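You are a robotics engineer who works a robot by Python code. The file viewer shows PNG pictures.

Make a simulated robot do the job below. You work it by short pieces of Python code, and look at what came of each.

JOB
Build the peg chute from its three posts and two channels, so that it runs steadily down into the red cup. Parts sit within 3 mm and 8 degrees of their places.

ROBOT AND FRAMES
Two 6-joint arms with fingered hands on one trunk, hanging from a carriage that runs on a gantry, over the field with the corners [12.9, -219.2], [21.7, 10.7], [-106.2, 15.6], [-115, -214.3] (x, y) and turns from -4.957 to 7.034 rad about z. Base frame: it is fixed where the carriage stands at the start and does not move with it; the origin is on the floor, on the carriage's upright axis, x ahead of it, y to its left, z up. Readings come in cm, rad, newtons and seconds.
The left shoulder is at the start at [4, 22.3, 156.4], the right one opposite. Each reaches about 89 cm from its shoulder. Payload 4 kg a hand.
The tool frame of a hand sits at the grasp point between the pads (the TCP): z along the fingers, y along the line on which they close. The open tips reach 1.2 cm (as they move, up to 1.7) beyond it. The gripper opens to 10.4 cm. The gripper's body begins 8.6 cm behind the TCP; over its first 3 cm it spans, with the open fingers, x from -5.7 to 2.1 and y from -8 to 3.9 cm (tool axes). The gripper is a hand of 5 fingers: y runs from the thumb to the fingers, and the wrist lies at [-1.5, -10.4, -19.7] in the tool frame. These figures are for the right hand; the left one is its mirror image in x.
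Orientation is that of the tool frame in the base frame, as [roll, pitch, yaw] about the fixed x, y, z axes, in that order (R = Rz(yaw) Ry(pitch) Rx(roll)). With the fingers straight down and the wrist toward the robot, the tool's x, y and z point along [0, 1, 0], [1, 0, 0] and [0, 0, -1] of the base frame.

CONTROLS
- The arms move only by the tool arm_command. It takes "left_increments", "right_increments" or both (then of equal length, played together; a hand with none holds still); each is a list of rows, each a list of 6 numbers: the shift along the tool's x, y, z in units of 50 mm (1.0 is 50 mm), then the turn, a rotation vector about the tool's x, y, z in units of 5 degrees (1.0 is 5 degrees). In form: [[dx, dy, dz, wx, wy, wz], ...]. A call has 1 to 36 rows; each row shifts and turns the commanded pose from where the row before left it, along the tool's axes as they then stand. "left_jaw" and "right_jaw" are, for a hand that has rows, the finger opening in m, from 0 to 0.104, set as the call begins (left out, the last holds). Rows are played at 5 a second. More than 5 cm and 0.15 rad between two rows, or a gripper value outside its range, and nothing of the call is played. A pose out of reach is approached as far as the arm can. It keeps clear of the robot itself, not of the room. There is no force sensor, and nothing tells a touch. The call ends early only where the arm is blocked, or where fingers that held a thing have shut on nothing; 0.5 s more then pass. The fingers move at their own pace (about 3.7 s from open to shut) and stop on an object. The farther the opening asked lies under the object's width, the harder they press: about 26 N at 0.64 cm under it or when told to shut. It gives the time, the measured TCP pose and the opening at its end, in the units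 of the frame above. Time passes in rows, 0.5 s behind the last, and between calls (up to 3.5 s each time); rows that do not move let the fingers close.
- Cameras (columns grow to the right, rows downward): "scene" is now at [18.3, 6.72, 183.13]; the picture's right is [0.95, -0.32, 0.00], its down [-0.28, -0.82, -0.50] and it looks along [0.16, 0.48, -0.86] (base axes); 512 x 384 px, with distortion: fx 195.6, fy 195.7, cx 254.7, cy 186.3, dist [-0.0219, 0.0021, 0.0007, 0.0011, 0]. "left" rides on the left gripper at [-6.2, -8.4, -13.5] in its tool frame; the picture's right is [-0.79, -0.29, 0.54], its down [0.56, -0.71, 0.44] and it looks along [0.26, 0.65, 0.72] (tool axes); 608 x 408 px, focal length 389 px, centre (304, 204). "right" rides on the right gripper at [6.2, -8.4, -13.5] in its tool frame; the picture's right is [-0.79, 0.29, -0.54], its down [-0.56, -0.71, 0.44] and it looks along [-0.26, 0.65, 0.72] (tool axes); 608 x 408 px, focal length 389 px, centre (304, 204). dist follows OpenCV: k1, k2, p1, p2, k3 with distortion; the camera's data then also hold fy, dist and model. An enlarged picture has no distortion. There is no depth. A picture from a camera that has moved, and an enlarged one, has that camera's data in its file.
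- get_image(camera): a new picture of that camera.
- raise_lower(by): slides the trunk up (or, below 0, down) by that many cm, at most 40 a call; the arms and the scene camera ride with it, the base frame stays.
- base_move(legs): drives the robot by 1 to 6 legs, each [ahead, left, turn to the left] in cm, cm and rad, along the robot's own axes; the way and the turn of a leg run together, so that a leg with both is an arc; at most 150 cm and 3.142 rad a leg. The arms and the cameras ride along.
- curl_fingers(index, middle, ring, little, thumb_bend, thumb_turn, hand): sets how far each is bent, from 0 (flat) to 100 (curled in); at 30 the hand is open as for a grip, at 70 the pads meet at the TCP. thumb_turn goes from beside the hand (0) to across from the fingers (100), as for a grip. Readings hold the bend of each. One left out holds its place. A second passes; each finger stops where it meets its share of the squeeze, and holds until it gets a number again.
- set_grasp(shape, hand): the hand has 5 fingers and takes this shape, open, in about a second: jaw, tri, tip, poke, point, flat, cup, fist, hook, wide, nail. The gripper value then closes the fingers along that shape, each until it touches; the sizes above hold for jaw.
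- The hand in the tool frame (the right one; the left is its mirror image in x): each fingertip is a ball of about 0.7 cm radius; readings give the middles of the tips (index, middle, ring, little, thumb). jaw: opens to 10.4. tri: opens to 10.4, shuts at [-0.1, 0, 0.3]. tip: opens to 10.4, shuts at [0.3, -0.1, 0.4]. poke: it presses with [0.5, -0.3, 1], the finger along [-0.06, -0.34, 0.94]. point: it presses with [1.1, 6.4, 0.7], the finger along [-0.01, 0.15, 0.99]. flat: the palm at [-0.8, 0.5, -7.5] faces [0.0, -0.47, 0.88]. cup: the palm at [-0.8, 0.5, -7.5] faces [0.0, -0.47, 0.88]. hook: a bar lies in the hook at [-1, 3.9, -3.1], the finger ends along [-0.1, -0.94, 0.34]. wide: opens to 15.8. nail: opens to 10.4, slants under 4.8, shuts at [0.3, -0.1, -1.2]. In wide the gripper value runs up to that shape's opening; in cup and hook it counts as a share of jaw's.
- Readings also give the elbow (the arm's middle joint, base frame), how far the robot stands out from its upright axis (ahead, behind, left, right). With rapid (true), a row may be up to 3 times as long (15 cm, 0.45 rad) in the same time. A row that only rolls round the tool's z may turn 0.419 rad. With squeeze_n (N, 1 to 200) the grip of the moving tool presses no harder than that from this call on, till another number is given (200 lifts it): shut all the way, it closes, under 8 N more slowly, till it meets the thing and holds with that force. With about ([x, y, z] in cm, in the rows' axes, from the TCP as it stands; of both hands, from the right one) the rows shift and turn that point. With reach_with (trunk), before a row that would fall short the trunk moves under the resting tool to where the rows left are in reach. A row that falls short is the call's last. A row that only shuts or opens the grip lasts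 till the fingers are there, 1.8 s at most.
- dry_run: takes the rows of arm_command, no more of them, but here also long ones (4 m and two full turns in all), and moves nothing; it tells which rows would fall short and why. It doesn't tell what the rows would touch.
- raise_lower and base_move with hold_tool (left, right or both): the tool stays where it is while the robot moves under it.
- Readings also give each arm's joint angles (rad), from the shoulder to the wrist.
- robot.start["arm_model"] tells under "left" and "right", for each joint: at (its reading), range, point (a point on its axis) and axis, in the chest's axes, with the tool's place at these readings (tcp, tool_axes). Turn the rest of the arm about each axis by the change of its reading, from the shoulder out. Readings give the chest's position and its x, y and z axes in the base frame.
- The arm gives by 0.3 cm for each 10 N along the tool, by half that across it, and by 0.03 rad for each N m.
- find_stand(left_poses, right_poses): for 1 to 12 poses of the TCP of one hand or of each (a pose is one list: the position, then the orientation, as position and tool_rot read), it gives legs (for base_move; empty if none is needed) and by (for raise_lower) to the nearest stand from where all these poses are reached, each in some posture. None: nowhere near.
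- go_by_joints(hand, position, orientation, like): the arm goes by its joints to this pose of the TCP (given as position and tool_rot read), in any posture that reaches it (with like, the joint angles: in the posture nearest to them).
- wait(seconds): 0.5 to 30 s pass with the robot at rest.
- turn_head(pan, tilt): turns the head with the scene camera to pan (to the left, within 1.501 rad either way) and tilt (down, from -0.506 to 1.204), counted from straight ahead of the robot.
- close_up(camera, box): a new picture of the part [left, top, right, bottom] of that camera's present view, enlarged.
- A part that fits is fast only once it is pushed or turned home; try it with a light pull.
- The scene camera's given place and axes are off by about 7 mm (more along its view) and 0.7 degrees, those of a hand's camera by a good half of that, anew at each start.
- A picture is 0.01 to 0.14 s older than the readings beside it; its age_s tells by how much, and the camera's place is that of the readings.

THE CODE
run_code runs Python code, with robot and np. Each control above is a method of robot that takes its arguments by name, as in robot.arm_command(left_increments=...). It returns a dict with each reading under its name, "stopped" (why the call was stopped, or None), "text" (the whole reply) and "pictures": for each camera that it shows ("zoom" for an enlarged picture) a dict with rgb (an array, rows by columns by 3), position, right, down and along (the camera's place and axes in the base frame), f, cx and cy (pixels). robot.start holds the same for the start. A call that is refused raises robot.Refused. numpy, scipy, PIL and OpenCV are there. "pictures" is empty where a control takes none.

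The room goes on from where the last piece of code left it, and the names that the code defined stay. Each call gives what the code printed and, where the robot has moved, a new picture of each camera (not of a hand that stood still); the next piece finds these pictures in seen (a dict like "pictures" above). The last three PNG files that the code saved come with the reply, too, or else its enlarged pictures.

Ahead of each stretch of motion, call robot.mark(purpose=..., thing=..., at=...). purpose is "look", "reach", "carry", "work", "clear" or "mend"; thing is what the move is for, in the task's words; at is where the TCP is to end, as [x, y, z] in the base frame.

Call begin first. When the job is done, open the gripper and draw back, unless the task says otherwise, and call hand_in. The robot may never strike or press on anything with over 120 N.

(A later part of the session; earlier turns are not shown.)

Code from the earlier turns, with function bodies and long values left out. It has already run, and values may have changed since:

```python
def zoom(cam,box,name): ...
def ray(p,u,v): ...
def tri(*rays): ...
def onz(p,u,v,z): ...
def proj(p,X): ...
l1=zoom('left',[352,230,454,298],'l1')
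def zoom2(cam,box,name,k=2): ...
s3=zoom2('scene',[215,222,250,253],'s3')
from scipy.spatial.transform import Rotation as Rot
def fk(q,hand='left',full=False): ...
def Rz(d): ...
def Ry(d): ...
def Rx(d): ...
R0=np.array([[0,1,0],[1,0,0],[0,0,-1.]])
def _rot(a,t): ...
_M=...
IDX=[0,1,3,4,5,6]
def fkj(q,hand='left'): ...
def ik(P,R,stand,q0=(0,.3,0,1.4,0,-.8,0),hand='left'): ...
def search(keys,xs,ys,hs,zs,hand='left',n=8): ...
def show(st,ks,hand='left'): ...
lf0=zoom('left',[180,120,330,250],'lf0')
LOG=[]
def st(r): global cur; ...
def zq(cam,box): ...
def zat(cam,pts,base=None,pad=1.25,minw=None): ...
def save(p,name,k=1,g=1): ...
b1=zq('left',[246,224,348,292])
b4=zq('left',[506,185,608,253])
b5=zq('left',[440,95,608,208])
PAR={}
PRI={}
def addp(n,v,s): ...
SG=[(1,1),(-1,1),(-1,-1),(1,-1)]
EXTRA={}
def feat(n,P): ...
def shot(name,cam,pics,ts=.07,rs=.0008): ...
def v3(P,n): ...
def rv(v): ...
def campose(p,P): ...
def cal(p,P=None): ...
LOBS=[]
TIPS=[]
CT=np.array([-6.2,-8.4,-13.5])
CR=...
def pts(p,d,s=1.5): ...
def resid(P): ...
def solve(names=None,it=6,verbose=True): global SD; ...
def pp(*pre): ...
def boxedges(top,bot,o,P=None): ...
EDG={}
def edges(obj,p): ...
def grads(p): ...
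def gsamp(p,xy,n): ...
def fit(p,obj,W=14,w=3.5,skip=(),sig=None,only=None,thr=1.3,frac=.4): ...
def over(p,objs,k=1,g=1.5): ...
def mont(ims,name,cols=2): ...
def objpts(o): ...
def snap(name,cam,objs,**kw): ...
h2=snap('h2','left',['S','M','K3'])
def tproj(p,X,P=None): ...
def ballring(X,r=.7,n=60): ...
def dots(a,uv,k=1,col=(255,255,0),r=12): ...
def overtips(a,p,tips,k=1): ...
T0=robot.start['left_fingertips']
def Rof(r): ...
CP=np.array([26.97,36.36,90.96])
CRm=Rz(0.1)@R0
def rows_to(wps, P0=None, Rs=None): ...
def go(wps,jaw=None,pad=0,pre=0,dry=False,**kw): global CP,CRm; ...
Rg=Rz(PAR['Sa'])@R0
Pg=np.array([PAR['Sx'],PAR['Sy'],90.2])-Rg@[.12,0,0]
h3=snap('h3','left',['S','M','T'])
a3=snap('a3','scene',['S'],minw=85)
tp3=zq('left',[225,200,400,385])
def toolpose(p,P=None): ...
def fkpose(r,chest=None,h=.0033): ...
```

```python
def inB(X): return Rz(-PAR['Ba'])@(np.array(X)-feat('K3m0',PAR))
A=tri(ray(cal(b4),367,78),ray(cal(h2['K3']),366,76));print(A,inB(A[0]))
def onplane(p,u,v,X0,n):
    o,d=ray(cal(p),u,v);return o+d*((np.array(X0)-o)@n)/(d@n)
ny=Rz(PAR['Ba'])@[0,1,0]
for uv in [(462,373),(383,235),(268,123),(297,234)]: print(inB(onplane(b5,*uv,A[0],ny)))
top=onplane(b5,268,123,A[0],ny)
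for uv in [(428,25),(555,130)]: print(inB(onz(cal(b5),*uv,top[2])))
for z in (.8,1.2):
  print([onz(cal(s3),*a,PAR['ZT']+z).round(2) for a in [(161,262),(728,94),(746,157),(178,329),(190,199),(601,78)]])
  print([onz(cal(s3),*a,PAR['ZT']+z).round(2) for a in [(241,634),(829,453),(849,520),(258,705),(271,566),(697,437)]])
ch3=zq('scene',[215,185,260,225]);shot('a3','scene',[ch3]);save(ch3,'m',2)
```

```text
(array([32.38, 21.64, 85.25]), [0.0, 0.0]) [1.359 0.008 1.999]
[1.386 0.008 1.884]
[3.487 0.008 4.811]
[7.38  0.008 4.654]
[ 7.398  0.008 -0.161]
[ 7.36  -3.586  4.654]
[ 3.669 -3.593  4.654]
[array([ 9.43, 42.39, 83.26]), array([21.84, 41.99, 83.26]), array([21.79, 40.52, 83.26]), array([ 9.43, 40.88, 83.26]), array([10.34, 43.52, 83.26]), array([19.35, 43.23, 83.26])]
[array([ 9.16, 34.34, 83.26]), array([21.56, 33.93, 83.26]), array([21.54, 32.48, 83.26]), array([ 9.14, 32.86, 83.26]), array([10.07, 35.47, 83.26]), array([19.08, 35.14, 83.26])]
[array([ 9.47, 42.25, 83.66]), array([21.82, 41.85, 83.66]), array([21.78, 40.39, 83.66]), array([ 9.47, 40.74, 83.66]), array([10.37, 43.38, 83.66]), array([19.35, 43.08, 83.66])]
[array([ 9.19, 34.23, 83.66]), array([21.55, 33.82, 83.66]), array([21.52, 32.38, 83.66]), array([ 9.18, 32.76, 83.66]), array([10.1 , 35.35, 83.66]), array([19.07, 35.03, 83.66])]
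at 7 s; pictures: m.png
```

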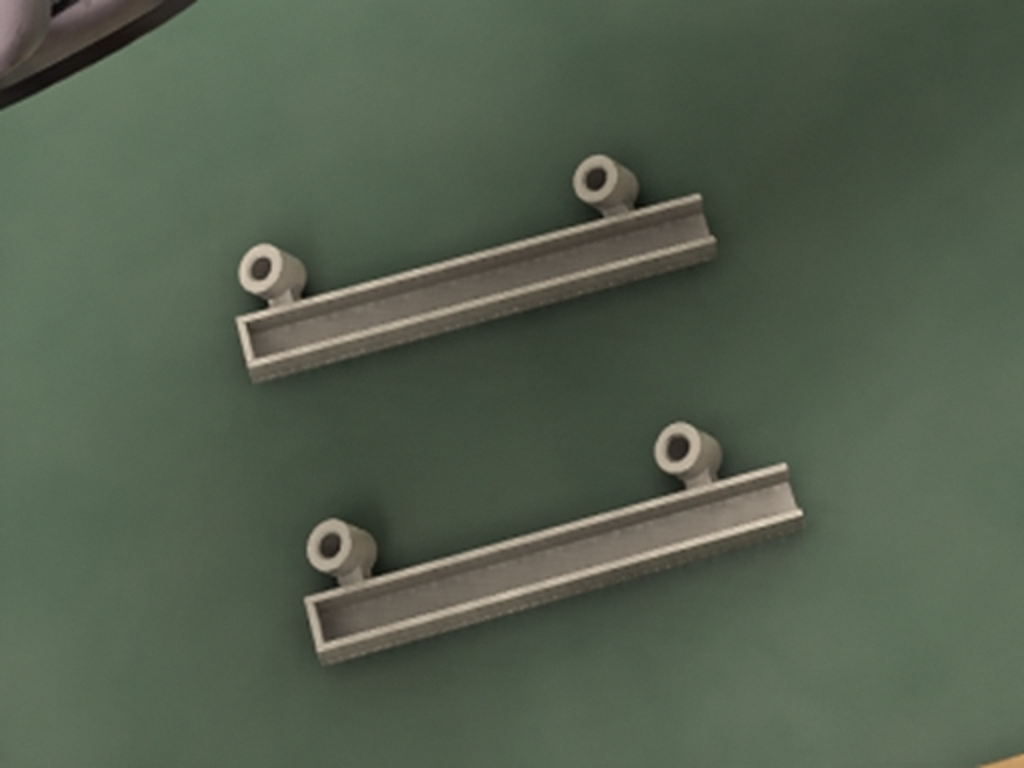

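```python
ST=(-6.92,-9.79,.19,143.35)
K3=feat('K3m0',PAR);print(K3)
show(ST,[(f'{a} {z}',(K3[0],K3[1],z),Rz(a)@R0) for a in (-92,88) for z in (86.5,91)])
Rk=Rz(-92)@R0
go([((42.1,44.5,85.8),None,2),((42.1,44.5,91),None,2),((K3[0],K3[1],90),Rk,2),((K3[0],K3[1],86.3),Rk,2)],dry=True)
```

```text
[31.021 21.678 83.251]
(-6.92, -9.79, 0.19, 143.35)
   -92 86.5 [ 0.06  0.39  0.    1.54  1.03 -1.63 -1.59] 0.0 [  2.  26. 112.] 9.8
   -92 91 [ 0.04  0.45  0.    1.7   1.1  -1.68 -1.46] 0.0 [  1.  27. 112.] 9.3
   88 86.5 [-0.05 -0.16  0.    1.49 -0.81 -1.46  1.63] 0.0 [ -2.   7. 109.] 10.6
   88 91 [-0.05 -0.18  0.    1.64 -0.83 -1.55  1.52] 0.0 [ -2.   6. 109.] 10.7
21 every row is in reach
left fingertips at the last pose, as now bent (base frame): [[30.1, 19.3, 85.9], [31.9, 19.2, 85.9], [33.6, 22.3, 91.8], [35.2, 22.6, 92.4], [31.1, 24.3, 86.0]]
at 7 s; pictures: scene
```

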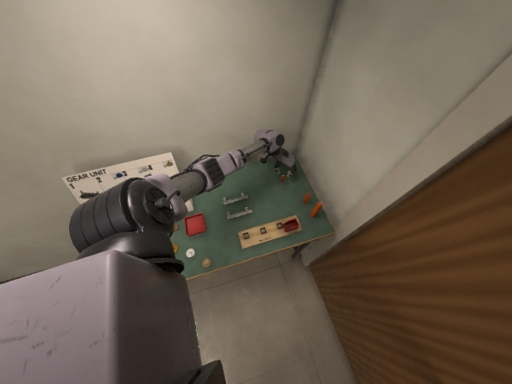

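```python
tp,tR=toolpose(h3['S'])
OFF=tp-CP;OFF=np.array([.19,-.02,-.06])
tgt=np.array([PAR['Sx'],PAR['Sy'],PAR['ZT']+PAR['Sh']-.5])-CRm@[.14,-.05,0]-OFF
robot.mark(purpose='reach',thing='short post',at=list(tgt))
r=go([((tgt[0],tgt[1],88.8),None,1.5),(tgt,None,1)])
h4=snap('h4','left',['S','M']);fit(h4['S'],'S',W=24);solve()
tp,tR=toolpose(h4['S']);e=tR.T@(np.array([PAR['Sx'],PAR['Sy'],PAR['ZT']+PAR['Sh']])-tp);print('post top in tool',e,tp-CP)
if abs(e[0]-.14)<.15 and abs(e[1]+.05)<.2:
    r=go([],jaw=0,pad=2,squeeze_n=12)
    print(r['text'][-300:])
    g=zq('left',[225,200,400,385]);shot('h4','left',[g]);mont([over(h4['S'],['S']),over(g,['S'])],'m')
```

```text
stopped None | pos [42.06, 44.42, 85.67] rot [3.141, 0.0, 1.019] w 3.38 
 q [0.443, 0.623, 0.0, 0.737, 1.215, -1.037, -1.276] bend [56.0, 56.0, 95.0, 96.0, 58.0, 100.0] 
 tips [[-0.81, 2.49, 0.38], [1.01, 2.52, 0.36], [2.64, -0.72, -5.51], [4.15, -0.97, -6.1], [-0.02, -2.61, 0.32]] 
 base [-6.77, -10.02, 0.003] [-6.9, -9.78, 143.35]
 rows 5 cmd [41.952 44.471 85.727] err [ 0.108 -0.051 -0.057] deg [-0.018 -0.029  0.196]
S h4 shift [-4.  8.] 9/9; n 366 rms 0.63 med 0.25 n>3 3
post top in tool [ 0.207 -0.014 -0.389] [ 0.166 -0.026  0.019]
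stopped None | pos [42.04, 44.43, 85.67] rot [-3.14, 0.0, 1.019] w 1.2 
 q [0.442, 0.623, 0.0, 0.74, 1.215, -1.037, -1.274] bend [64.0, 64.0, 100.0, 100.0, 66.0, 100.0] 
 tips [[-0.67, 1.51, 0.38], [0.99, 1.58, 0.38], [2.69, -0.73, -6.35], [4.13, -0.86, -6.76], [-0.06, -1.31, 0.31]] 
 base [-6.77, -10.02, 0.003] [-6.91, -9.78, 143.35]
 rows 2 cmd [41.952 44.471 85.727] err [ 0.088 -0.041 -0.057] deg [0.048 0.078 0.196]
bout the tool's z of: [0.0, -2.618]
trunk travel left (down, up): [-60.7, 19.3]
robot x, y, heading: [-6.77, -10.02, 0.003]
stands out: [56.3, 9.4, 66.6, 44.9]
chest position: [-6.91, -9.78, 143.35]
chest axes: [[1.0, 0.0033, 0.0], [-0.0033, 1.0, 0.0], [0.0, 0.0, 1.0]]
head pan, tilt: [1.241, 1.042]
at 10 s; pictures: scene, left, m.png
```

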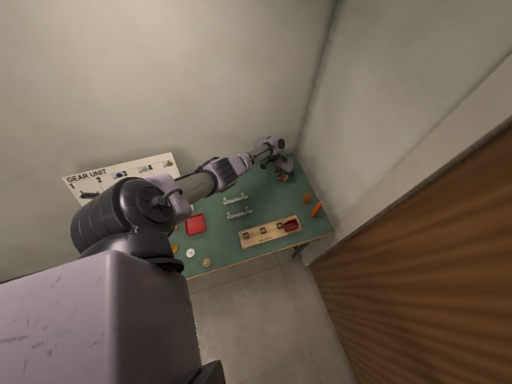

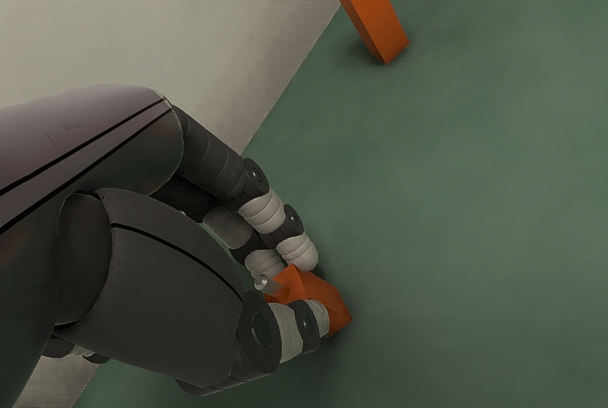

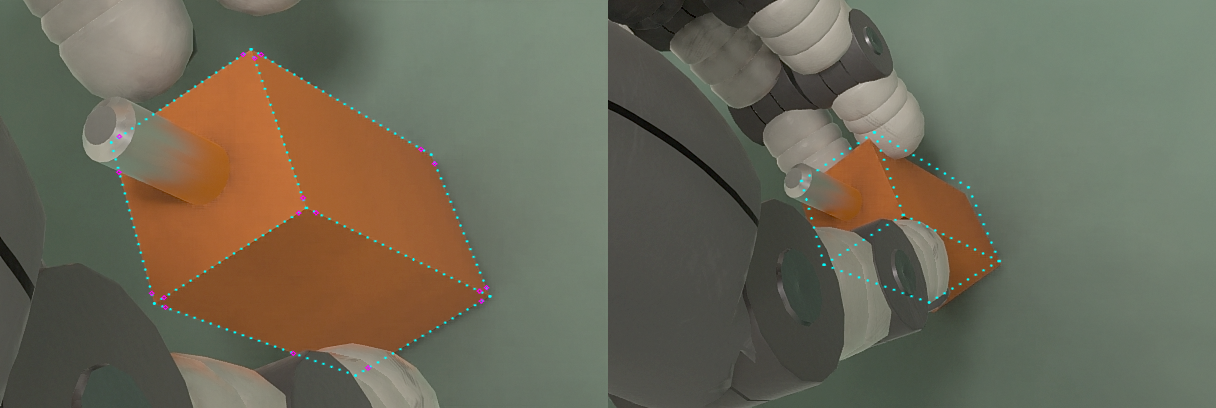

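```python
print(r['text'])
# free 6-dof held post: features H<id><t|b|p><i>, pose in the camera-fixed tool frame of a picture
HELD={}
def featH(n,P):
    id_=n[:3];k,p=HELD[id_];tp,tR=toolpose(p,P);R=rv(v3(P,id_+'_r'))@R0.T
    if n[3]=='p': x=np.array([0,0,P[k+'p']])
    elif n[3]=='c': x=np.array([0,0,-P[k+'h']])
    elif n[3]=='u': x=np.zeros(3)
    else:
        i,j=SG[int(n[4])];x=np.array([P['hw']*i,P['hw']*j,0 if n[3]=='t' else -P[k+'h']])
    return tp+tR@(v3(P,id_+'_t')+R@x)
EXTRA['H']=featH
def newheld(id_,k,p,t,r_=(0,0,0),ts=.3,rs=.08):
    HELD[id_]=(k,p)
    for i in range(3): addp(f'{id_}_t{i}',t[i],ts);addp(f'{id_}_r{i}',r_[i],rs)
def nm(*pre): return [n for n in PAR if n.startswith(pre)]
g5=zq('left',[235,230,385,345]);shot('h4','left',[g5])
newheld('H01','S',g5,[.2,-.2,-.39])
fit(g5,'H01',W=10,w=6,frac=.3);solve(nm('H01'));pp('H01')
a5=snap('a3','scene',['S'])
mont([overtips(over(g5,['H01']),g5,[cur['left_fingertips'][i] for i in (0,1,4)]),over(zat('scene',objpts('S'),cal(a5['base']),minw=30)|dict(shot='a3',Rc=a5['S']['Rc']),['H01'])],'m')
```

```text
clock: 10.1
left_position: [42.04, 44.43, 85.67]
left_tool_rot: [-3.14, 0.0, 1.019]
left_gripper_width: 1.2
left_shape: tri
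left_bend: [64.0, 64.0, 100.0, 100.0, 66.0, 100.0]
left_fingertips: [[-0.67, 1.51, 0.38], [0.99, 1.58, 0.38], [2.69, -0.73, -6.35], [4.13, -0.86, -6.76], [-0.06, -1.31, 0.31]]
left_joint angles: [0.442, 0.623, 0.0, 0.74, 1.215, -1.037, -1.274]
left_elbow: [11.53, 32.6, 119.68]
right_position: [41.94, -48.24, 92.26]
right_tool_rot: [3.141, -0.001, 1.573]
right_gripper_width: 10.37
right_shape: jaw
right_bend: [30.0, 30.0, 30.0, 30.0, 30.0, 98.0]
right_fingertips: [[1.12, 5.84, 0.32], [-0.99, 5.85, 0.44], [-3.12, 5.86, 0.01], [-5.5, 5.49, -1.83], [0.03, -5.92, 0.23]]
right_joint angles: [-0.002, 0.351, 0.0, 1.695, 0.323, -1.04, 0.049]
right_elbow: [0.15, -44.21, 110.92]
left joints allow a turn about the tool's z of: [0.0, -2.618]
trunk travel left (down, up): [-60.7, 19.3]
robot x, y, heading: [-6.77, -10.02, 0.003]
stands out: [56.3, 9.4, 66.6, 44.9]
chest position: [-6.91, -9.78, 143.35]
chest axes: [[1.0, 0.0033, 0.0], [-0.0033, 1.0, 0.0], [0.0, 0.0, 1.0]]
head pan, tilt: [1.241, 1.042]
H01 h4 shift [-7. -2.] 5/9; n 376 rms 0.63 med 0.24 n>3 3
H01_t0=0.260±0.041  H01_r0=0.016±0.009  H01_t1=-0.070±0.067  H01_r1=-0.004±0.003  H01_t2=-0.389±0.088  H01_r2=-0.086±0.004
at 10 s; pictures: m.png
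```

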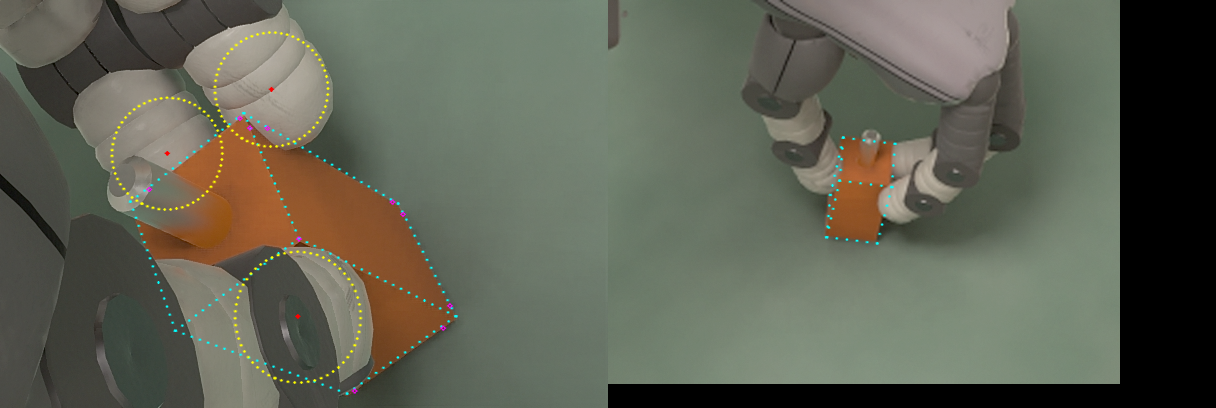

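```python
g6=zq('left',[250,258,372,340]);shot('h4','left',[g6]);save(g6,'m1',2,1.7)
a6=zat('scene',objpts('S'),cal(a5['base']),minw=22);shot('a3','scene',[a6]);save(a6,'m2',2,1.3)
```

```text
at 10 s; pictures: m1.png, m2.png
```

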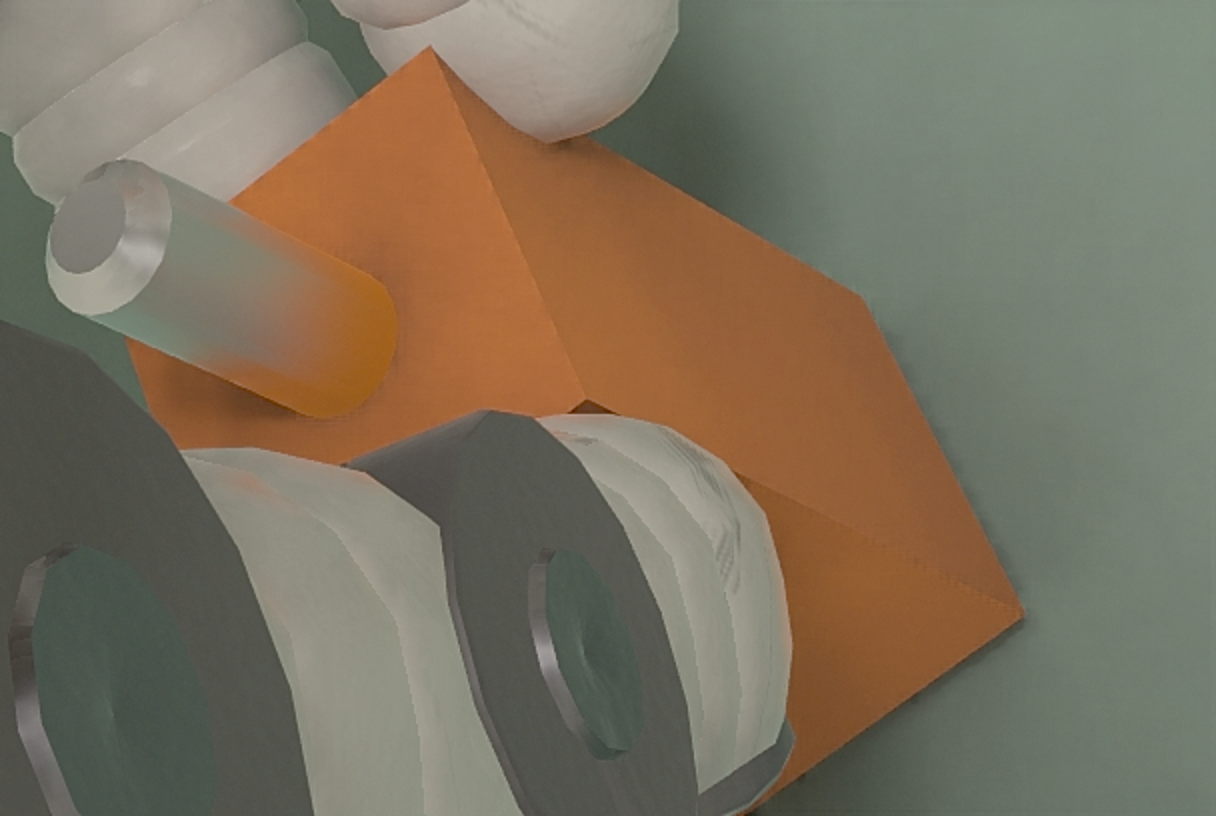

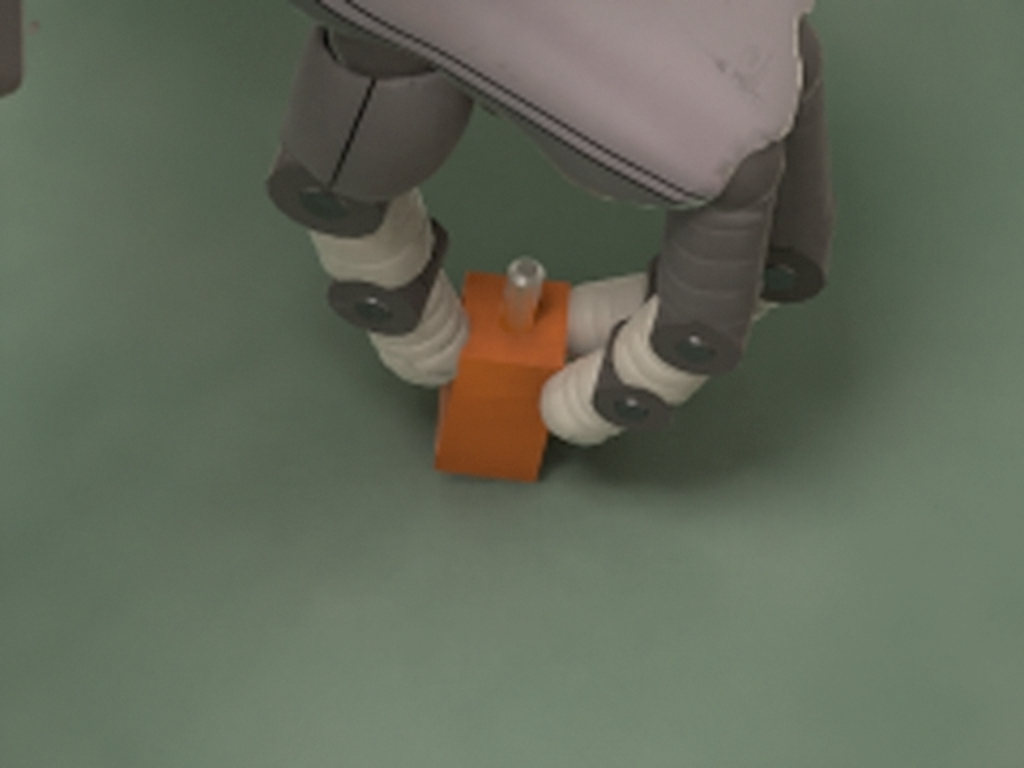

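```python
def half(d): return {k:((v[0]+.5)/2-.5,(v[1]+.5)/2-.5) for k,v in d.items()}
LOBS[:]=[l for l in LOBS if l[0] is not g5]
pts(g6,half(dict(H01t3=(430,46),H01t2=(587,400),H01b3=(862,296),H01b2=(1024,613),H01p=(87,228))),1.)
solve(nm('H01'))
def hedges(id_,L='t3t2 t3t0 t3b3 b3b2 b2b1 t2b2'): return [(id_+e[:2],id_+e[2:]) for e in L.split()]
fit(g6,'H01',W=2,w=2,only=hedges('H01'),frac=.3,thr=.8);fit(a3['S'],'S',W=4,w=2)
solve();pp('H01','left','S')
print(proj(cal(a6),[feat('H01'+n,PAR) for n in ('t1','t0','t3','b2','b3','p')])*2+.5)
def heldpose(id_): return v3(PAR,id_+'_t'),rv(v3(PAR,id_+'_r'))@R0.T
def tool_for(id_,Xbottom,yaw):
    t,R=heldpose(id_);k=HELD[id_][0];Rt=Rz(yaw)@R.T
    return np.array(Xbottom)-Rt@(t+R@[0,0,-PAR[k+'h']]),Rt
K3=feat('K3m0',PAR)
Pt,Rt=tool_for('H01',K3+[-.0,0,4.2],PAR['Ba']-90);print(Pt,Rot.from_matrix(Rt@R0.T).as_euler('xyz',degrees=True))
robot.mark(purpose='carry',thing='short post',at=list(Pt-[0,0,4.2]))
r=go([(CP+[0,0,1.5],None,.8),(CP+[-1,-1.5,5],None,2),(Pt-OFF,Rt,2.2,6)])
```

```text
n 376 rms 0.97 med 0.26 n>3 14
H01 h4 shift [1. 0.] 6/6; S a3 shift [-1.  0.] 5/5; n 398 rms 0.64 med 0.25 n>3 3
left_t0=0.366±0.075  left_r0=-0.006±0.002  left_t1=-0.189±0.075  left_r1=0.005±0.001  left_t2=0.734±0.140  left_r2=0.003±0.002  Sx=42.220±0.112  Sy=44.638±0.073  Sa=-31.672±0.194  Sh=3.703±0.010  Sp=1.598±0.013  H01_t0=0.248±0.082  H01_r0=0.011±0.002  H01_t1=-0.137±0.099  H01_r1=-0.002±0.002  H01_t2=-0.433±0.117  H01_r2=-0.086±0.004
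[[463.471 273.971]
 [567.013 286.076]
 [560.606 372.406]
 [431.477 472.8  ]
 [532.679 484.872]
 [523.652 271.733]]
[30.815 21.614 90.681] [  0.166  -0.613 -96.878]
stopped stopped in row 11 (left hand): the held thing left the tool; the commanded pose is now the measured one | pos [35.27, 30.81, 90.75] rot [3.132, -0.002, 0.385] w 0.0 
 q [0.075, 0.637, 0.0, 1.499, 1.26, -1.379, -1.288] bend [70.0, 71.0, 96.0, 97.0, 70.0, 100.0] 
 tips [[-0.64, 0.53, 0.38], [1.03, 0.5, 0.33], [2.6, -0.68, -5.7], [4.16, -0.93, -6.35], [0.08, -0.41, 0.34]] 
 base [-6.77, -10.02, 0.003] [-6.9, -9.76, 143.35]
 rows 15 cmd [30.625 21.634 90.741] err [4.645 9.176 0.009] deg [ 0.056  0.06  28.935]
at 13 s; pictures: scene, left
```

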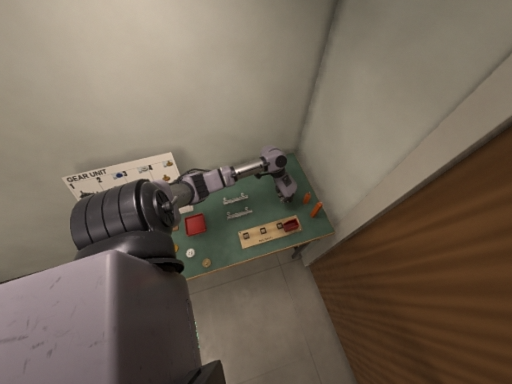

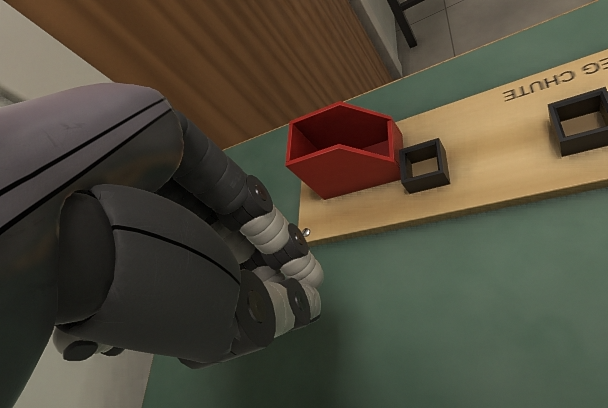

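```python
CP=np.array(cur['left_position']);CRm=Rof(cur)
save(zq('scene',[205,145,340,250]),'m1',2)
h5=snap('h5','left',['K2','K3'])
for o in ['K2','K3']: fit(h5[o],o,W=24)
solve();pp('left','ZT','B','K','h5')
mont([over(h5[o],[o]) for o in ['K2','K3']],'m')
```

```text
K2 h5 shift [-12.   7.] 11/11; K3 h5 shift [-12.   7.] 13/13; n 446 rms 0.74 med 0.26 n>3 7
left_t0=0.364±0.063  left_r0=-0.006±0.002  left_t1=-0.219±0.062  left_r1=0.005±0.001  left_t2=0.813±0.101  left_r2=0.003±0.002  ZT=82.410±0.115  Bx=23.159±0.072  By=21.989±0.067  Ba=-1.908±0.163  Bd=8.009±0.022  Bt=0.769±0.045  Kh=1.403±0.007  Ko=1.228±0.003  Kc=1.043±0.003  Ki=0.922±0.007  Kd=0.129±0.026  h5_t0=-0.045±0.053  h5_r0=0.000±0.001  h5_t1=-0.031±0.059  h5_r1=0.000±0.001  h5_t2=-0.067±0.037  h5_r2=-0.000±0.001
at 13 s; pictures: m1.png, m.png
```

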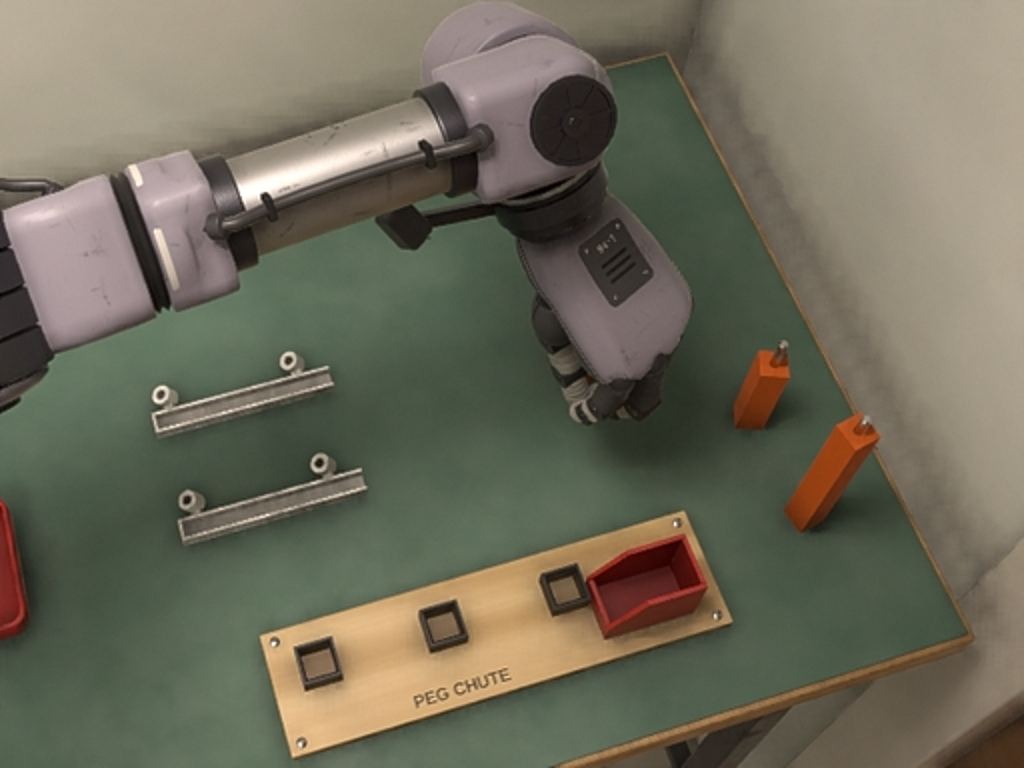

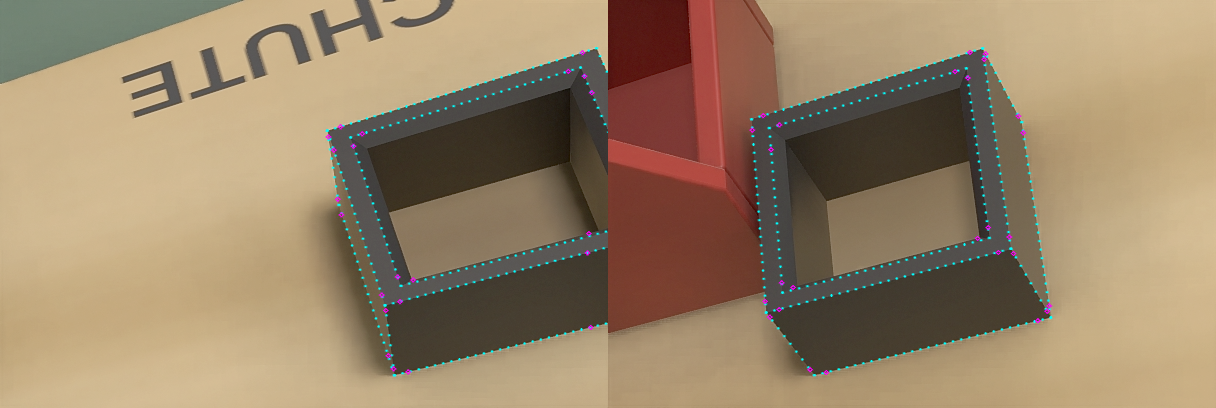

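```python
robot.mark(purpose='mend',thing='short post',at=[30,40,91])
r=go([((30,40,91),Rz(-15)@R0,2,7)],jaw=4.0)
save(zq('scene',[225,145,330,225]),'m1',2)
```

```text
stopped None | pos [30.13, 40.12, 91.11] rot [-3.141, 0.0, 1.309] w 4.0 
 q [-0.426, 0.916, 0.0, 1.744, 0.99, -0.616, -0.201] bend [54.0, 54.0, 95.0, 96.0, 55.0, 100.0] 
 tips [[-0.78, 2.72, 0.48], [1.0, 2.72, 0.4], [2.65, -0.68, -5.5], [4.16, -0.87, -6.23], [0.08, -2.84, 0.31]] 
 base [-6.77, -10.02, 0.003] [-6.9, -9.79, 143.34]
 rows 8 cmd [30. 40. 91.] err [0.13 0.12 0.11] deg [0.009 0.033 0.   ]
at 15 s; pictures: scene, left, m1.png
```

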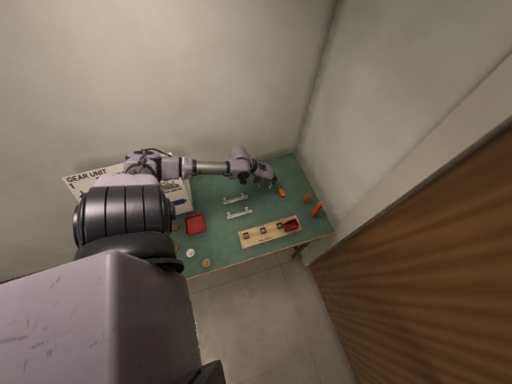

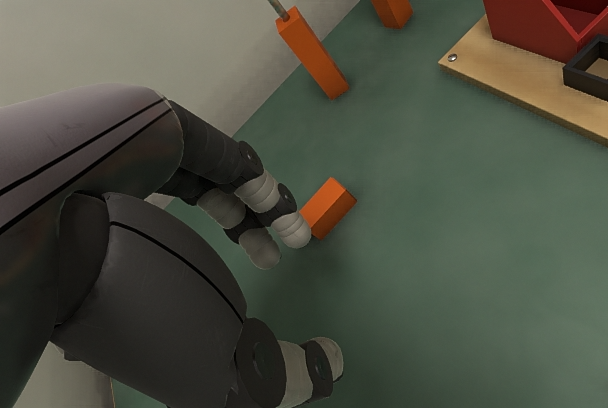

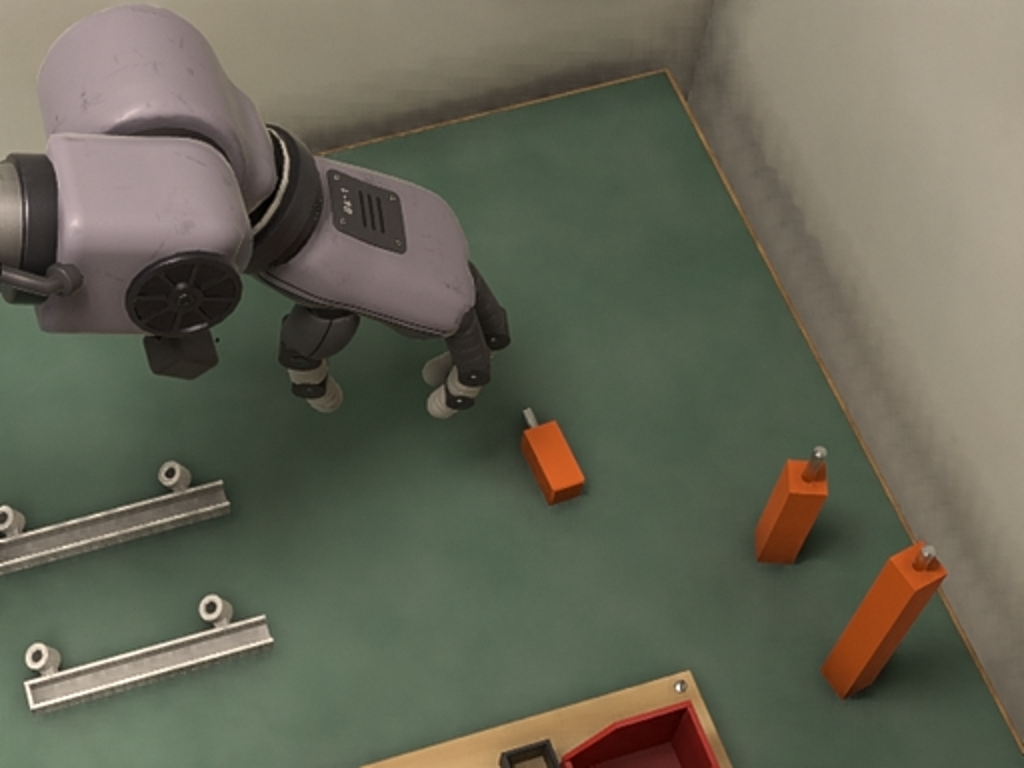

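```python
def featL(n,P):
    a=P['La'];R=Rz(a)@Ry(90)   # local z -> pin direction
    if n[1]=='p': x=np.array([0,0,P['Sh']/2+P['Sp']])
    else:
        i,j=SG[int(n[2])];x=np.array([P['hw']*i,P['hw']*j,P['Sh']/2*(1 if n[1]=='t' else -1)])
    return np.array([P['Lx'],P['Ly'],P['ZT']+P['hw']])+R@x
EXTRA['L']=featL
a7=snap('a3','scene',[]);m1=zq('scene',[225,145,330,225]);shot('a3','scene',[m1])
c=[onz(cal(m1),u/2,v/2,PAR['ZT']+1.8) for u,v in [(522,430),(555,420),(585,481),(552,491)]];print(c)
c=np.array(c);d=(c[0]+c[1]-c[2]-c[3]);addp('Lx',c[:,0].mean(),1);addp('Ly',c[:,1].mean(),1);addp('La',np.degrees(np.arctan2(d[1],d[0])),5)
def genedges(top,bot,o):
    T=np.array([feat(n,PAR) for n in top]);B=np.array([feat(n,PAR) for n in bot]);C=(T.mean(0)+B.mean(0))/2
    vis=lambda m:(m-C)@(o-m)/np.linalg.norm(m-C)/np.linalg.norm(o-m)
    sv=[vis((T[i]+T[(i+1)%4]+B[i]+B[(i+1)%4])/4) for i in range(4)];tv=vis(T.mean(0));bv=vis(B.mean(0));E=[]
    ok=lambda a,b:(a>.06 or b>.06) and not(0<a<.06 or 0<b<.06)
    for i in range(4):
        j=(i+1)%4
        if ok(tv,sv[i]):E.append((top[i],top[j]))
        if ok(bv,sv[i]):E.append((bot[i],bot[j]))
        if ok(sv[i],sv[i-1]):E.append((top[i],bot[i]))
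    return E
EDG['L']=EDG['H']=lambda ob,o:genedges([f'{ob}t{i}' for i in range(4)],[f'{ob}b{i}' for i in range(4)],o)
h6=snap('h6','left',['L','M','T','K3'])
for o in ['L','M','T','K3']: fit(h6[o],o,W=24)
PRI['left_t2']=(0,.7)
aL=zat('scene',objpts('L'),cal(a7['base']),minw=70);shot('a3','scene',[aL]);solve();fit(aL,'L',W=4,w=2)
solve();pp('left','ZT','L','h6')
tp,tR=toolpose(h6['L']);print(tp,cur['left_position'])
f6=zq('left',[225,200,400,385]);shot('h6','left',[f6])
af=zat('scene',[tp+[0,0,1.5]],cal(a7['base']),minw=32);shot('a3','scene',[af])
def wring(p,X,r=.7):
    q=cal(p);t=np.linspace(0,2*np.pi,40);d=X-q['position'];d/=np.linalg.norm(d);u=np.cross(d,[1,0,0]);u/=np.linalg.norm(u);v=np.cross(d,u)
    return proj(q,X+r*(np.cos(t)[:,None]*u+np.sin(t)[:,None]*v))
A=over(af,['L'],2,1.3)
for X in cur['left_fingertips']: dots(A,wring(af,tp+tR@X),2)
save(A,'m1')
tp4,tR4=toolpose(h4['S']);A=over(a6,['H01'],2,1.3)
for X in [[-0.67, 1.51, 0.38], [0.99, 1.58, 0.38],[-0.06, -1.31, 0.31]]: dots(A,wring(a6,tp4+tR4@X),2)
save(A,'m2')
mont([over(h6['L'],['L']),overtips(over(f6,[]),f6,[cur['left_fingertips'][i] for i in (0,1,4)])],'m')
```

```text
[array([37.82 , 39.177, 84.21 ]), array([39.695, 39.172, 84.21 ]), array([39.749, 35.307, 84.21 ]), array([37.909, 35.322, 84.21 ])]
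L h6 shift [10. -4.] 5/7; M h6 shift [ 4. -8.] 9/9; T h6 shift [ 3. -4.] 4/4; K3 h6 shift [ 18. -15.] 9/9; n 500 rms 0.78 med 0.28 n>3 9
L a3 shift [ 1. -1.] 6/6; n 512 rms 0.8 med 0.28 n>3 10
left_t0=0.373±0.062  left_r0=-0.006±0.002  left_t1=-0.213±0.062  left_r1=0.005±0.001  left_t2=0.915±0.105  left_r2=0.003±0.002  ZT=82.328±0.116  Lx=38.761±0.072  Ly=37.257±0.056  La=91.307±0.214  h6_t0=0.080±0.031  h6_r0=-0.000±0.001  h6_t1=0.119±0.033  h6_r1=-0.000±0.001  h6_t2=-0.086±0.032  h6_r2=0.000±0.001
[30.226 40.064 91.176] [30.13, 40.12, 91.11]
at 15 s; pictures: m1.png, m2.png, m.png
```

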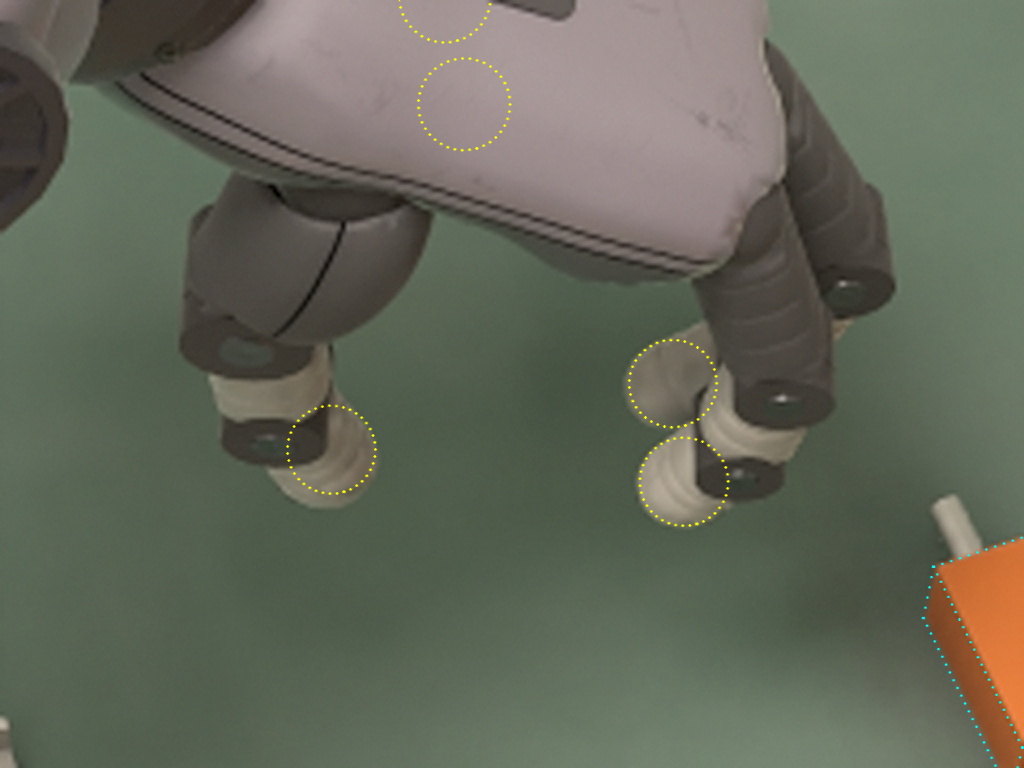

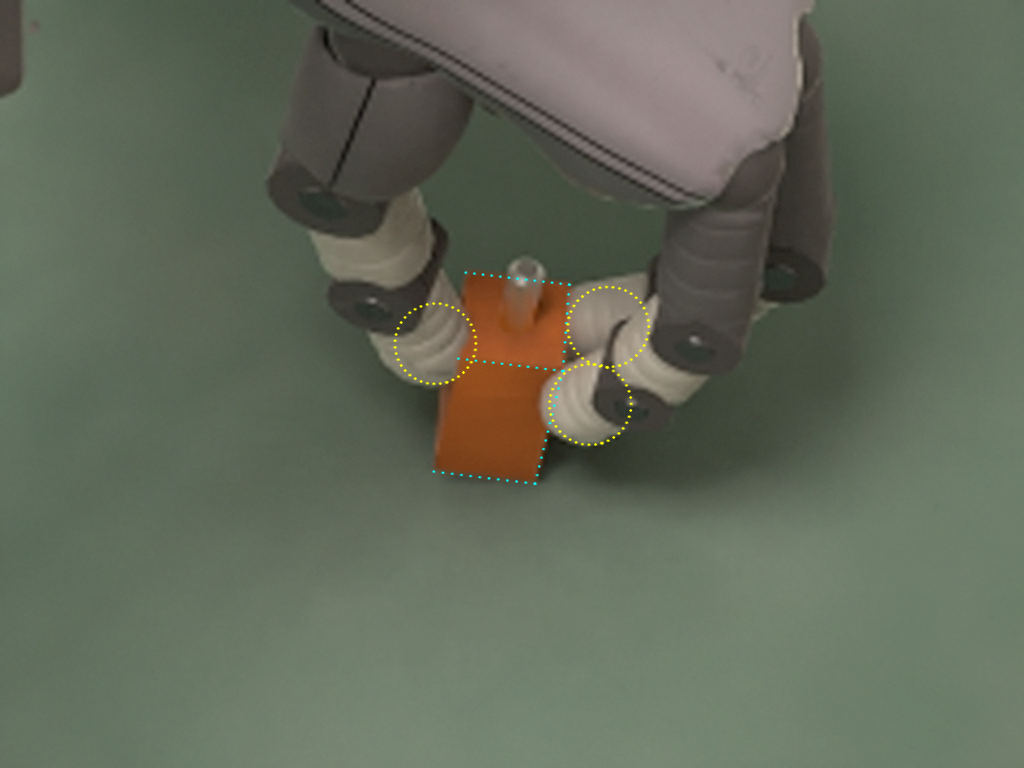

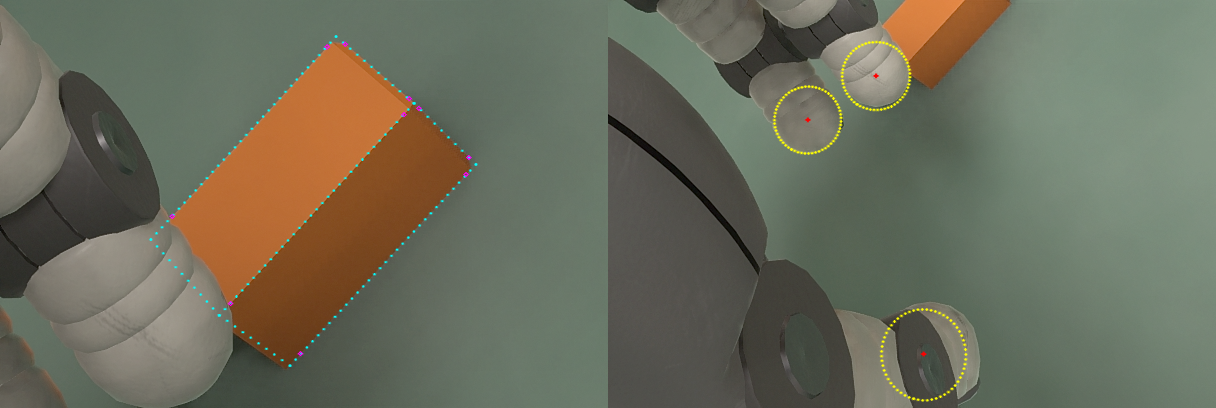

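```python
addp('cb',.12,.05)   # foot chamfer: true table = ZT-cb
def featL(n,P):
    a=P['La'];R=Rz(a)@Ry(90)
    if n[1]=='p': x=np.array([0,0,P['Sh']/2+P['Sp']])
    elif n[1]=='u': x=np.array([0,0,P['Sh']/2])
    else:
        i,j=SG[int(n[2])];x=np.array([P['hw']*i,P['hw']*j,P['Sh']/2*(1 if n[1]=='t' else -1)])
    return np.array([P['Lx'],P['Ly'],P['ZT']-P['cb']+P['hw']])+R@x
EXTRA['L']=featL
print([(l[1],l[2],l[3].round(0).tolist()) for l in LOBS if l[0] is h6['L']])
LOBS[:]=[l for l in LOBS if not(l[1].startswith('Lb') and l[2].startswith('Lb'))]
solve();pp('left','ZT','L','h6','cb','B')
save(over(h6['L'],['L'],2,1.8),'m')
th=25
RgL=Rz(PAR['La']-90)@Rx(-th)@R0
print(RgL)
Rins=Rz(PAR['Ba']-90)@Rx(90-th)@R0
Pins=feat('K3m0',PAR)+[0,0,2.9]
def pathq(wps,q0=None,P0=None,Rs=None,stand=None):
    rows,_,_=rows_to(wps,P0,Rs);P=CP.copy() if P0 is None else np.array(P0,float);R=CRm.copy() if Rs is None else Rs;q=cur['left_joint angles'] if q0 is None else q0
    for w in rows:
        P=P+R@np.array(w[:3])*5;R=R@rv(np.radians(np.array(w[3:])*5));q,e,el,sv=ik(P,R,stand or ST,q)
        print(P.round(1),q.round(2),round(e,2),'sv',round(sv,1),'el',el.round(0),'cam',(P+R@[-6.5,-9,-14.2]).round(1))
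wps=[((38.8,38,83.6),RgL,4,10),((38.8,38,88),None,4),(Pins+[0,0,4],Rins,4,15),(Pins,None,4)]
pathq(wps);go(wps,dry=True)
```

```text
[('Lb0', 'Lb1', [[468.0, 157.0], [418.0, 108.0]]), ('Lt0', 'Lb0', [[300.0, 353.0], [466.0, 174.0]]), ('Lb1', 'Lb2', [[409.0, 98.0], [345.0, 44.0]]), ('Lt1', 'Lb1', [[230.0, 303.0], [404.0, 114.0]]), ('Lt2', 'Lb2', [[172.0, 216.0], [327.0, 46.0]])]
n 504 rms 0.78 med 0.28 n>3 9
left_t0=0.376±0.062  left_r0=-0.006±0.002  left_t1=-0.208±0.062  left_r1=0.005±0.001  left_t2=0.916±0.105  left_r2=0.003±0.002  ZT=82.339±0.116  Bx=23.199±0.072  By=21.978±0.066  Ba=-1.909±0.161  Bd=8.002±0.020  Bt=0.788±0.033  Lx=38.852±0.077  Ly=37.417±0.072  La=91.349±0.221  h6_t0=0.076±0.031  h6_r0=-0.000±0.001  h6_t1=0.116±0.033  h6_r1=-0.000±0.001  h6_t2=-0.096±0.032  h6_r2=-0.000±0.001  cb=0.124±0.035
[[-0.021  1.     0.01 ]
 [ 0.906  0.024 -0.423]
 [-0.423  0.    -0.906]]
[32.9 39.3 88.5] [-0.24  0.79  0.    1.56  1.14 -0.72 -0.32] 0.0 sv 5.6 el [ -6.  37. 119.] cam [ 23.1  36.5 103.4]
[35.9 38.7 86.1] [-0.06  0.7   0.    1.34  1.26 -0.79 -0.41] 0.0 sv 5.6 el [ -2.  35. 117.] cam [ 26.5  37.2 101.4]
[38.8 38.  83.6] [ 0.14  0.62  0.    1.03  1.38 -0.84 -0.53] 0.0 sv 4.8 el [  4.  33. 116.] cam [29.8 37.9 99.2]
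[38.8 38.  85.8] [ 0.09  0.66  0.    1.16  1.36 -0.84 -0.42] 0.0 sv 5.3 el [  2.  34. 116.] cam [ 29.8  37.9 101.4]
[38.8 38.  88. ] [ 0.04  0.7   0.    1.26  1.34 -0.85 -0.33] 0.0 sv 5.6 el [  1.  35. 117.] cam [ 29.8  37.9 103.6]
[38.  36.2 88.2] [-0.08  0.7   0.    1.41  1.33 -0.73 -0.48] 0.01 sv 5.3 el [ -2.  35. 117.] cam [ 26.9  35.5 102.4]
[37.1 34.4 88.5] [-0.17  0.7   0.    1.53  1.33 -0.63 -0.66] 0.01 sv 4.7 el [ -5.  35. 117.] cam [ 24.1  33.6 100.9]
[36.3 32.6 88.7] [-0.25  0.69  0.    1.62  1.35 -0.54 -0.9 ] 0.01 sv 4.1 el [ -7.  34. 117.] cam [21.6 32.1 99.1]
[35.4 30.8 88.9] [-0.32  0.68  0.    1.69  1.43 -0.48 -1.18] 0.0 sv 3.6 el [ -8.  34. 117.] cam [19.5 31.2 97.3]
[34.6 29.  89.1] [-0.37  0.68  0.    1.73  1.55 -0.44 -1.53] 0.0 sv 3.1 el [-10.  34. 117.] cam [17.8 30.7 95.4]
[33.7 27.1 89.4] [-0.41  0.68  0.    1.76  1.72 -0.43 -1.91] 0.0 sv 2.9 el [-11.  34. 118.] cam [16.6 30.5 93.7]
[32.9 25.3 89.6] [-0.43  0.68  0.    1.76  1.88 -0.46 -2.29] 0.0 sv 3.0 el [-12.  34. 118.] cam [15.8 30.6 92.1]
[32.  23.5 89.8] [-0.45  0.66  0.    1.76  1.97 -0.51 -2.63] 0.01 sv 3.4 el [-12.  34. 118.] cam [15.6 30.9 90.9]
[31.2 21.7 90. ] [-0.46  0.64  0.    1.76  2.01 -0.58 -2.91] 0.0 sv 4.0 el [-13.  33. 117.] cam [15.9 31.2 90.1]
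[31.2 21.7 86. ] [-0.39  0.56  0.    1.59  2.03 -0.67 -3.  ] 0.76 sv 4.6 el [-11.  31. 115.] cam [15.9 31.2 86.1]
15 every row is in reach
left fingertips at the last pose, as now bent (base frame): [[31.1, 19.0, 85.2], [31.9, 19.0, 86.8], [27.3, 22.5, 90.8], [27.4, 22.8, 92.5], [31.6, 24.5, 86.0]]
at 15 s; pictures: scene, m.png
```

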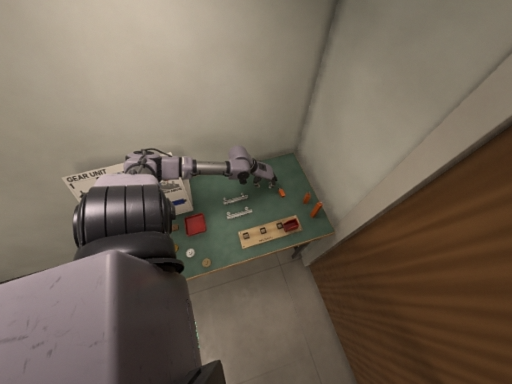

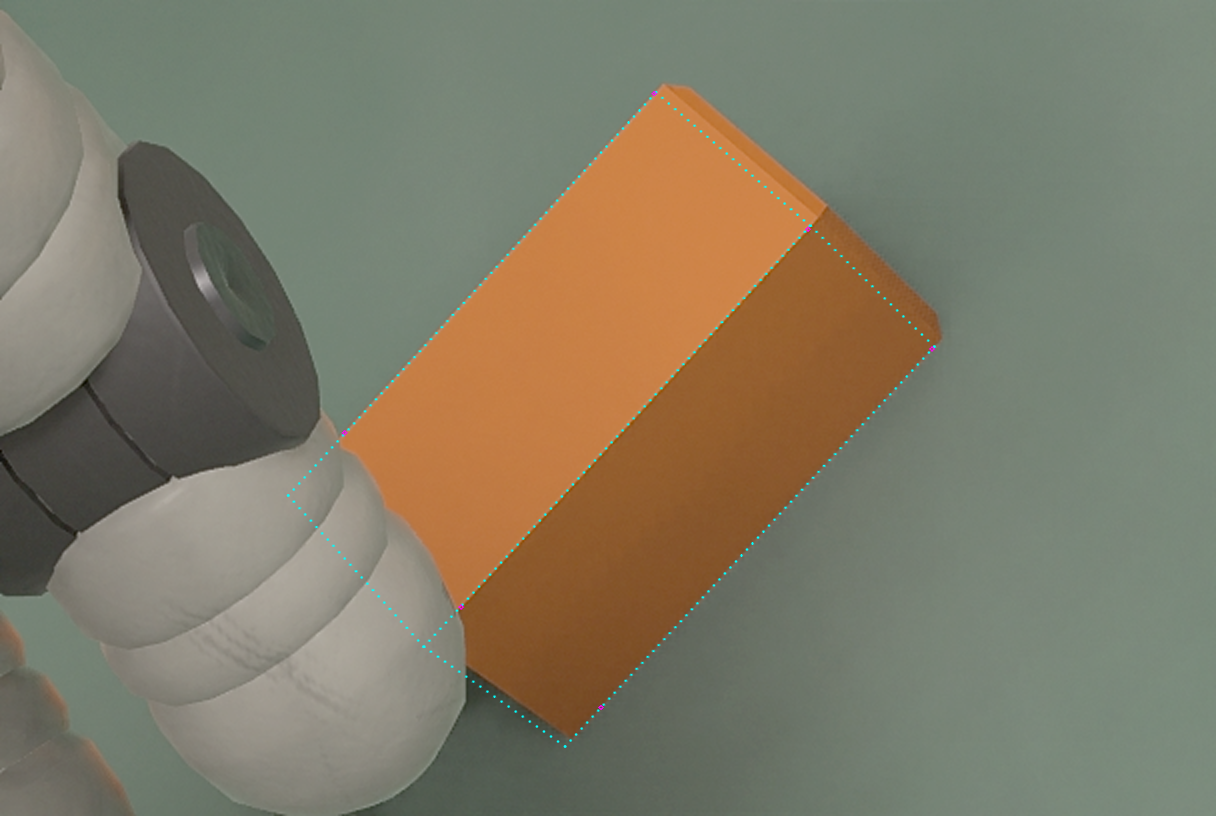

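```python
pts(h6['L'],half(dict(Lb2=(664,85),Lb1=(822,213),Lb0=(941,339),Lt0=(570,737))),1.)
solve();pp('L','cb')
def pathscore(stand,seq):
    q=cur['left_joint angles'];mn=9;ms=99
    rows,_,_=rows_to(seq[1:],seq[0][0],seq[0][1]);P=np.array(seq[0][0],float);R=seq[0][1]
    for w in [[0]*6]+rows:
        P=P+R@np.array(w[:3])*5;R=R@rv(np.radians(np.array(w[3:])*5));q,e,el,sv=ik(P,R,stand,q)
        if e>.05:return (-1,0)
        rg=_M['left']['rg'][IDX];mn=min(mn,(q[IDX]-rg[:,0]).min(),(rg[:,1]-q[IDX]).min());ms=min(ms,sv)
    return round(float(mn),2),round(float(ms),1)
for dx,dy,dz in [(0,0,0),(0,0,-4),(0,0,-8),(0,0,-12),(0,5,0),(0,-4,-8),(-5,0,-6),(5,0,0),(5,0,-6),(0,5,-8)]:
    print(dx,dy,dz,pathscore((ST[0]+dx,ST[1]+dy,ST[2],ST[3]+dz),wps))
```

```text
n 512 rms 0.79 med 0.29 n>3 10
Lx=38.841±0.076  Ly=37.342±0.056  La=91.295±0.208  cb=0.105±0.031
0 0 0 (-1, 0)
0 0 -4 (0.1, 2.3)
0 0 -8 (0.21, 1.5)
0 0 -12 (-1, 0)
0 5 0 (0.09, 3.4)
0 -4 -8 (-1, 0)
-5 0 -6 (0.3, 3.3)
5 0 0 (-1, 0)
5 0 -6 (-1, 0)
0 5 -8 (0.37, 3.4)
at 15 s; pictures: none, as the robot has not moved
```

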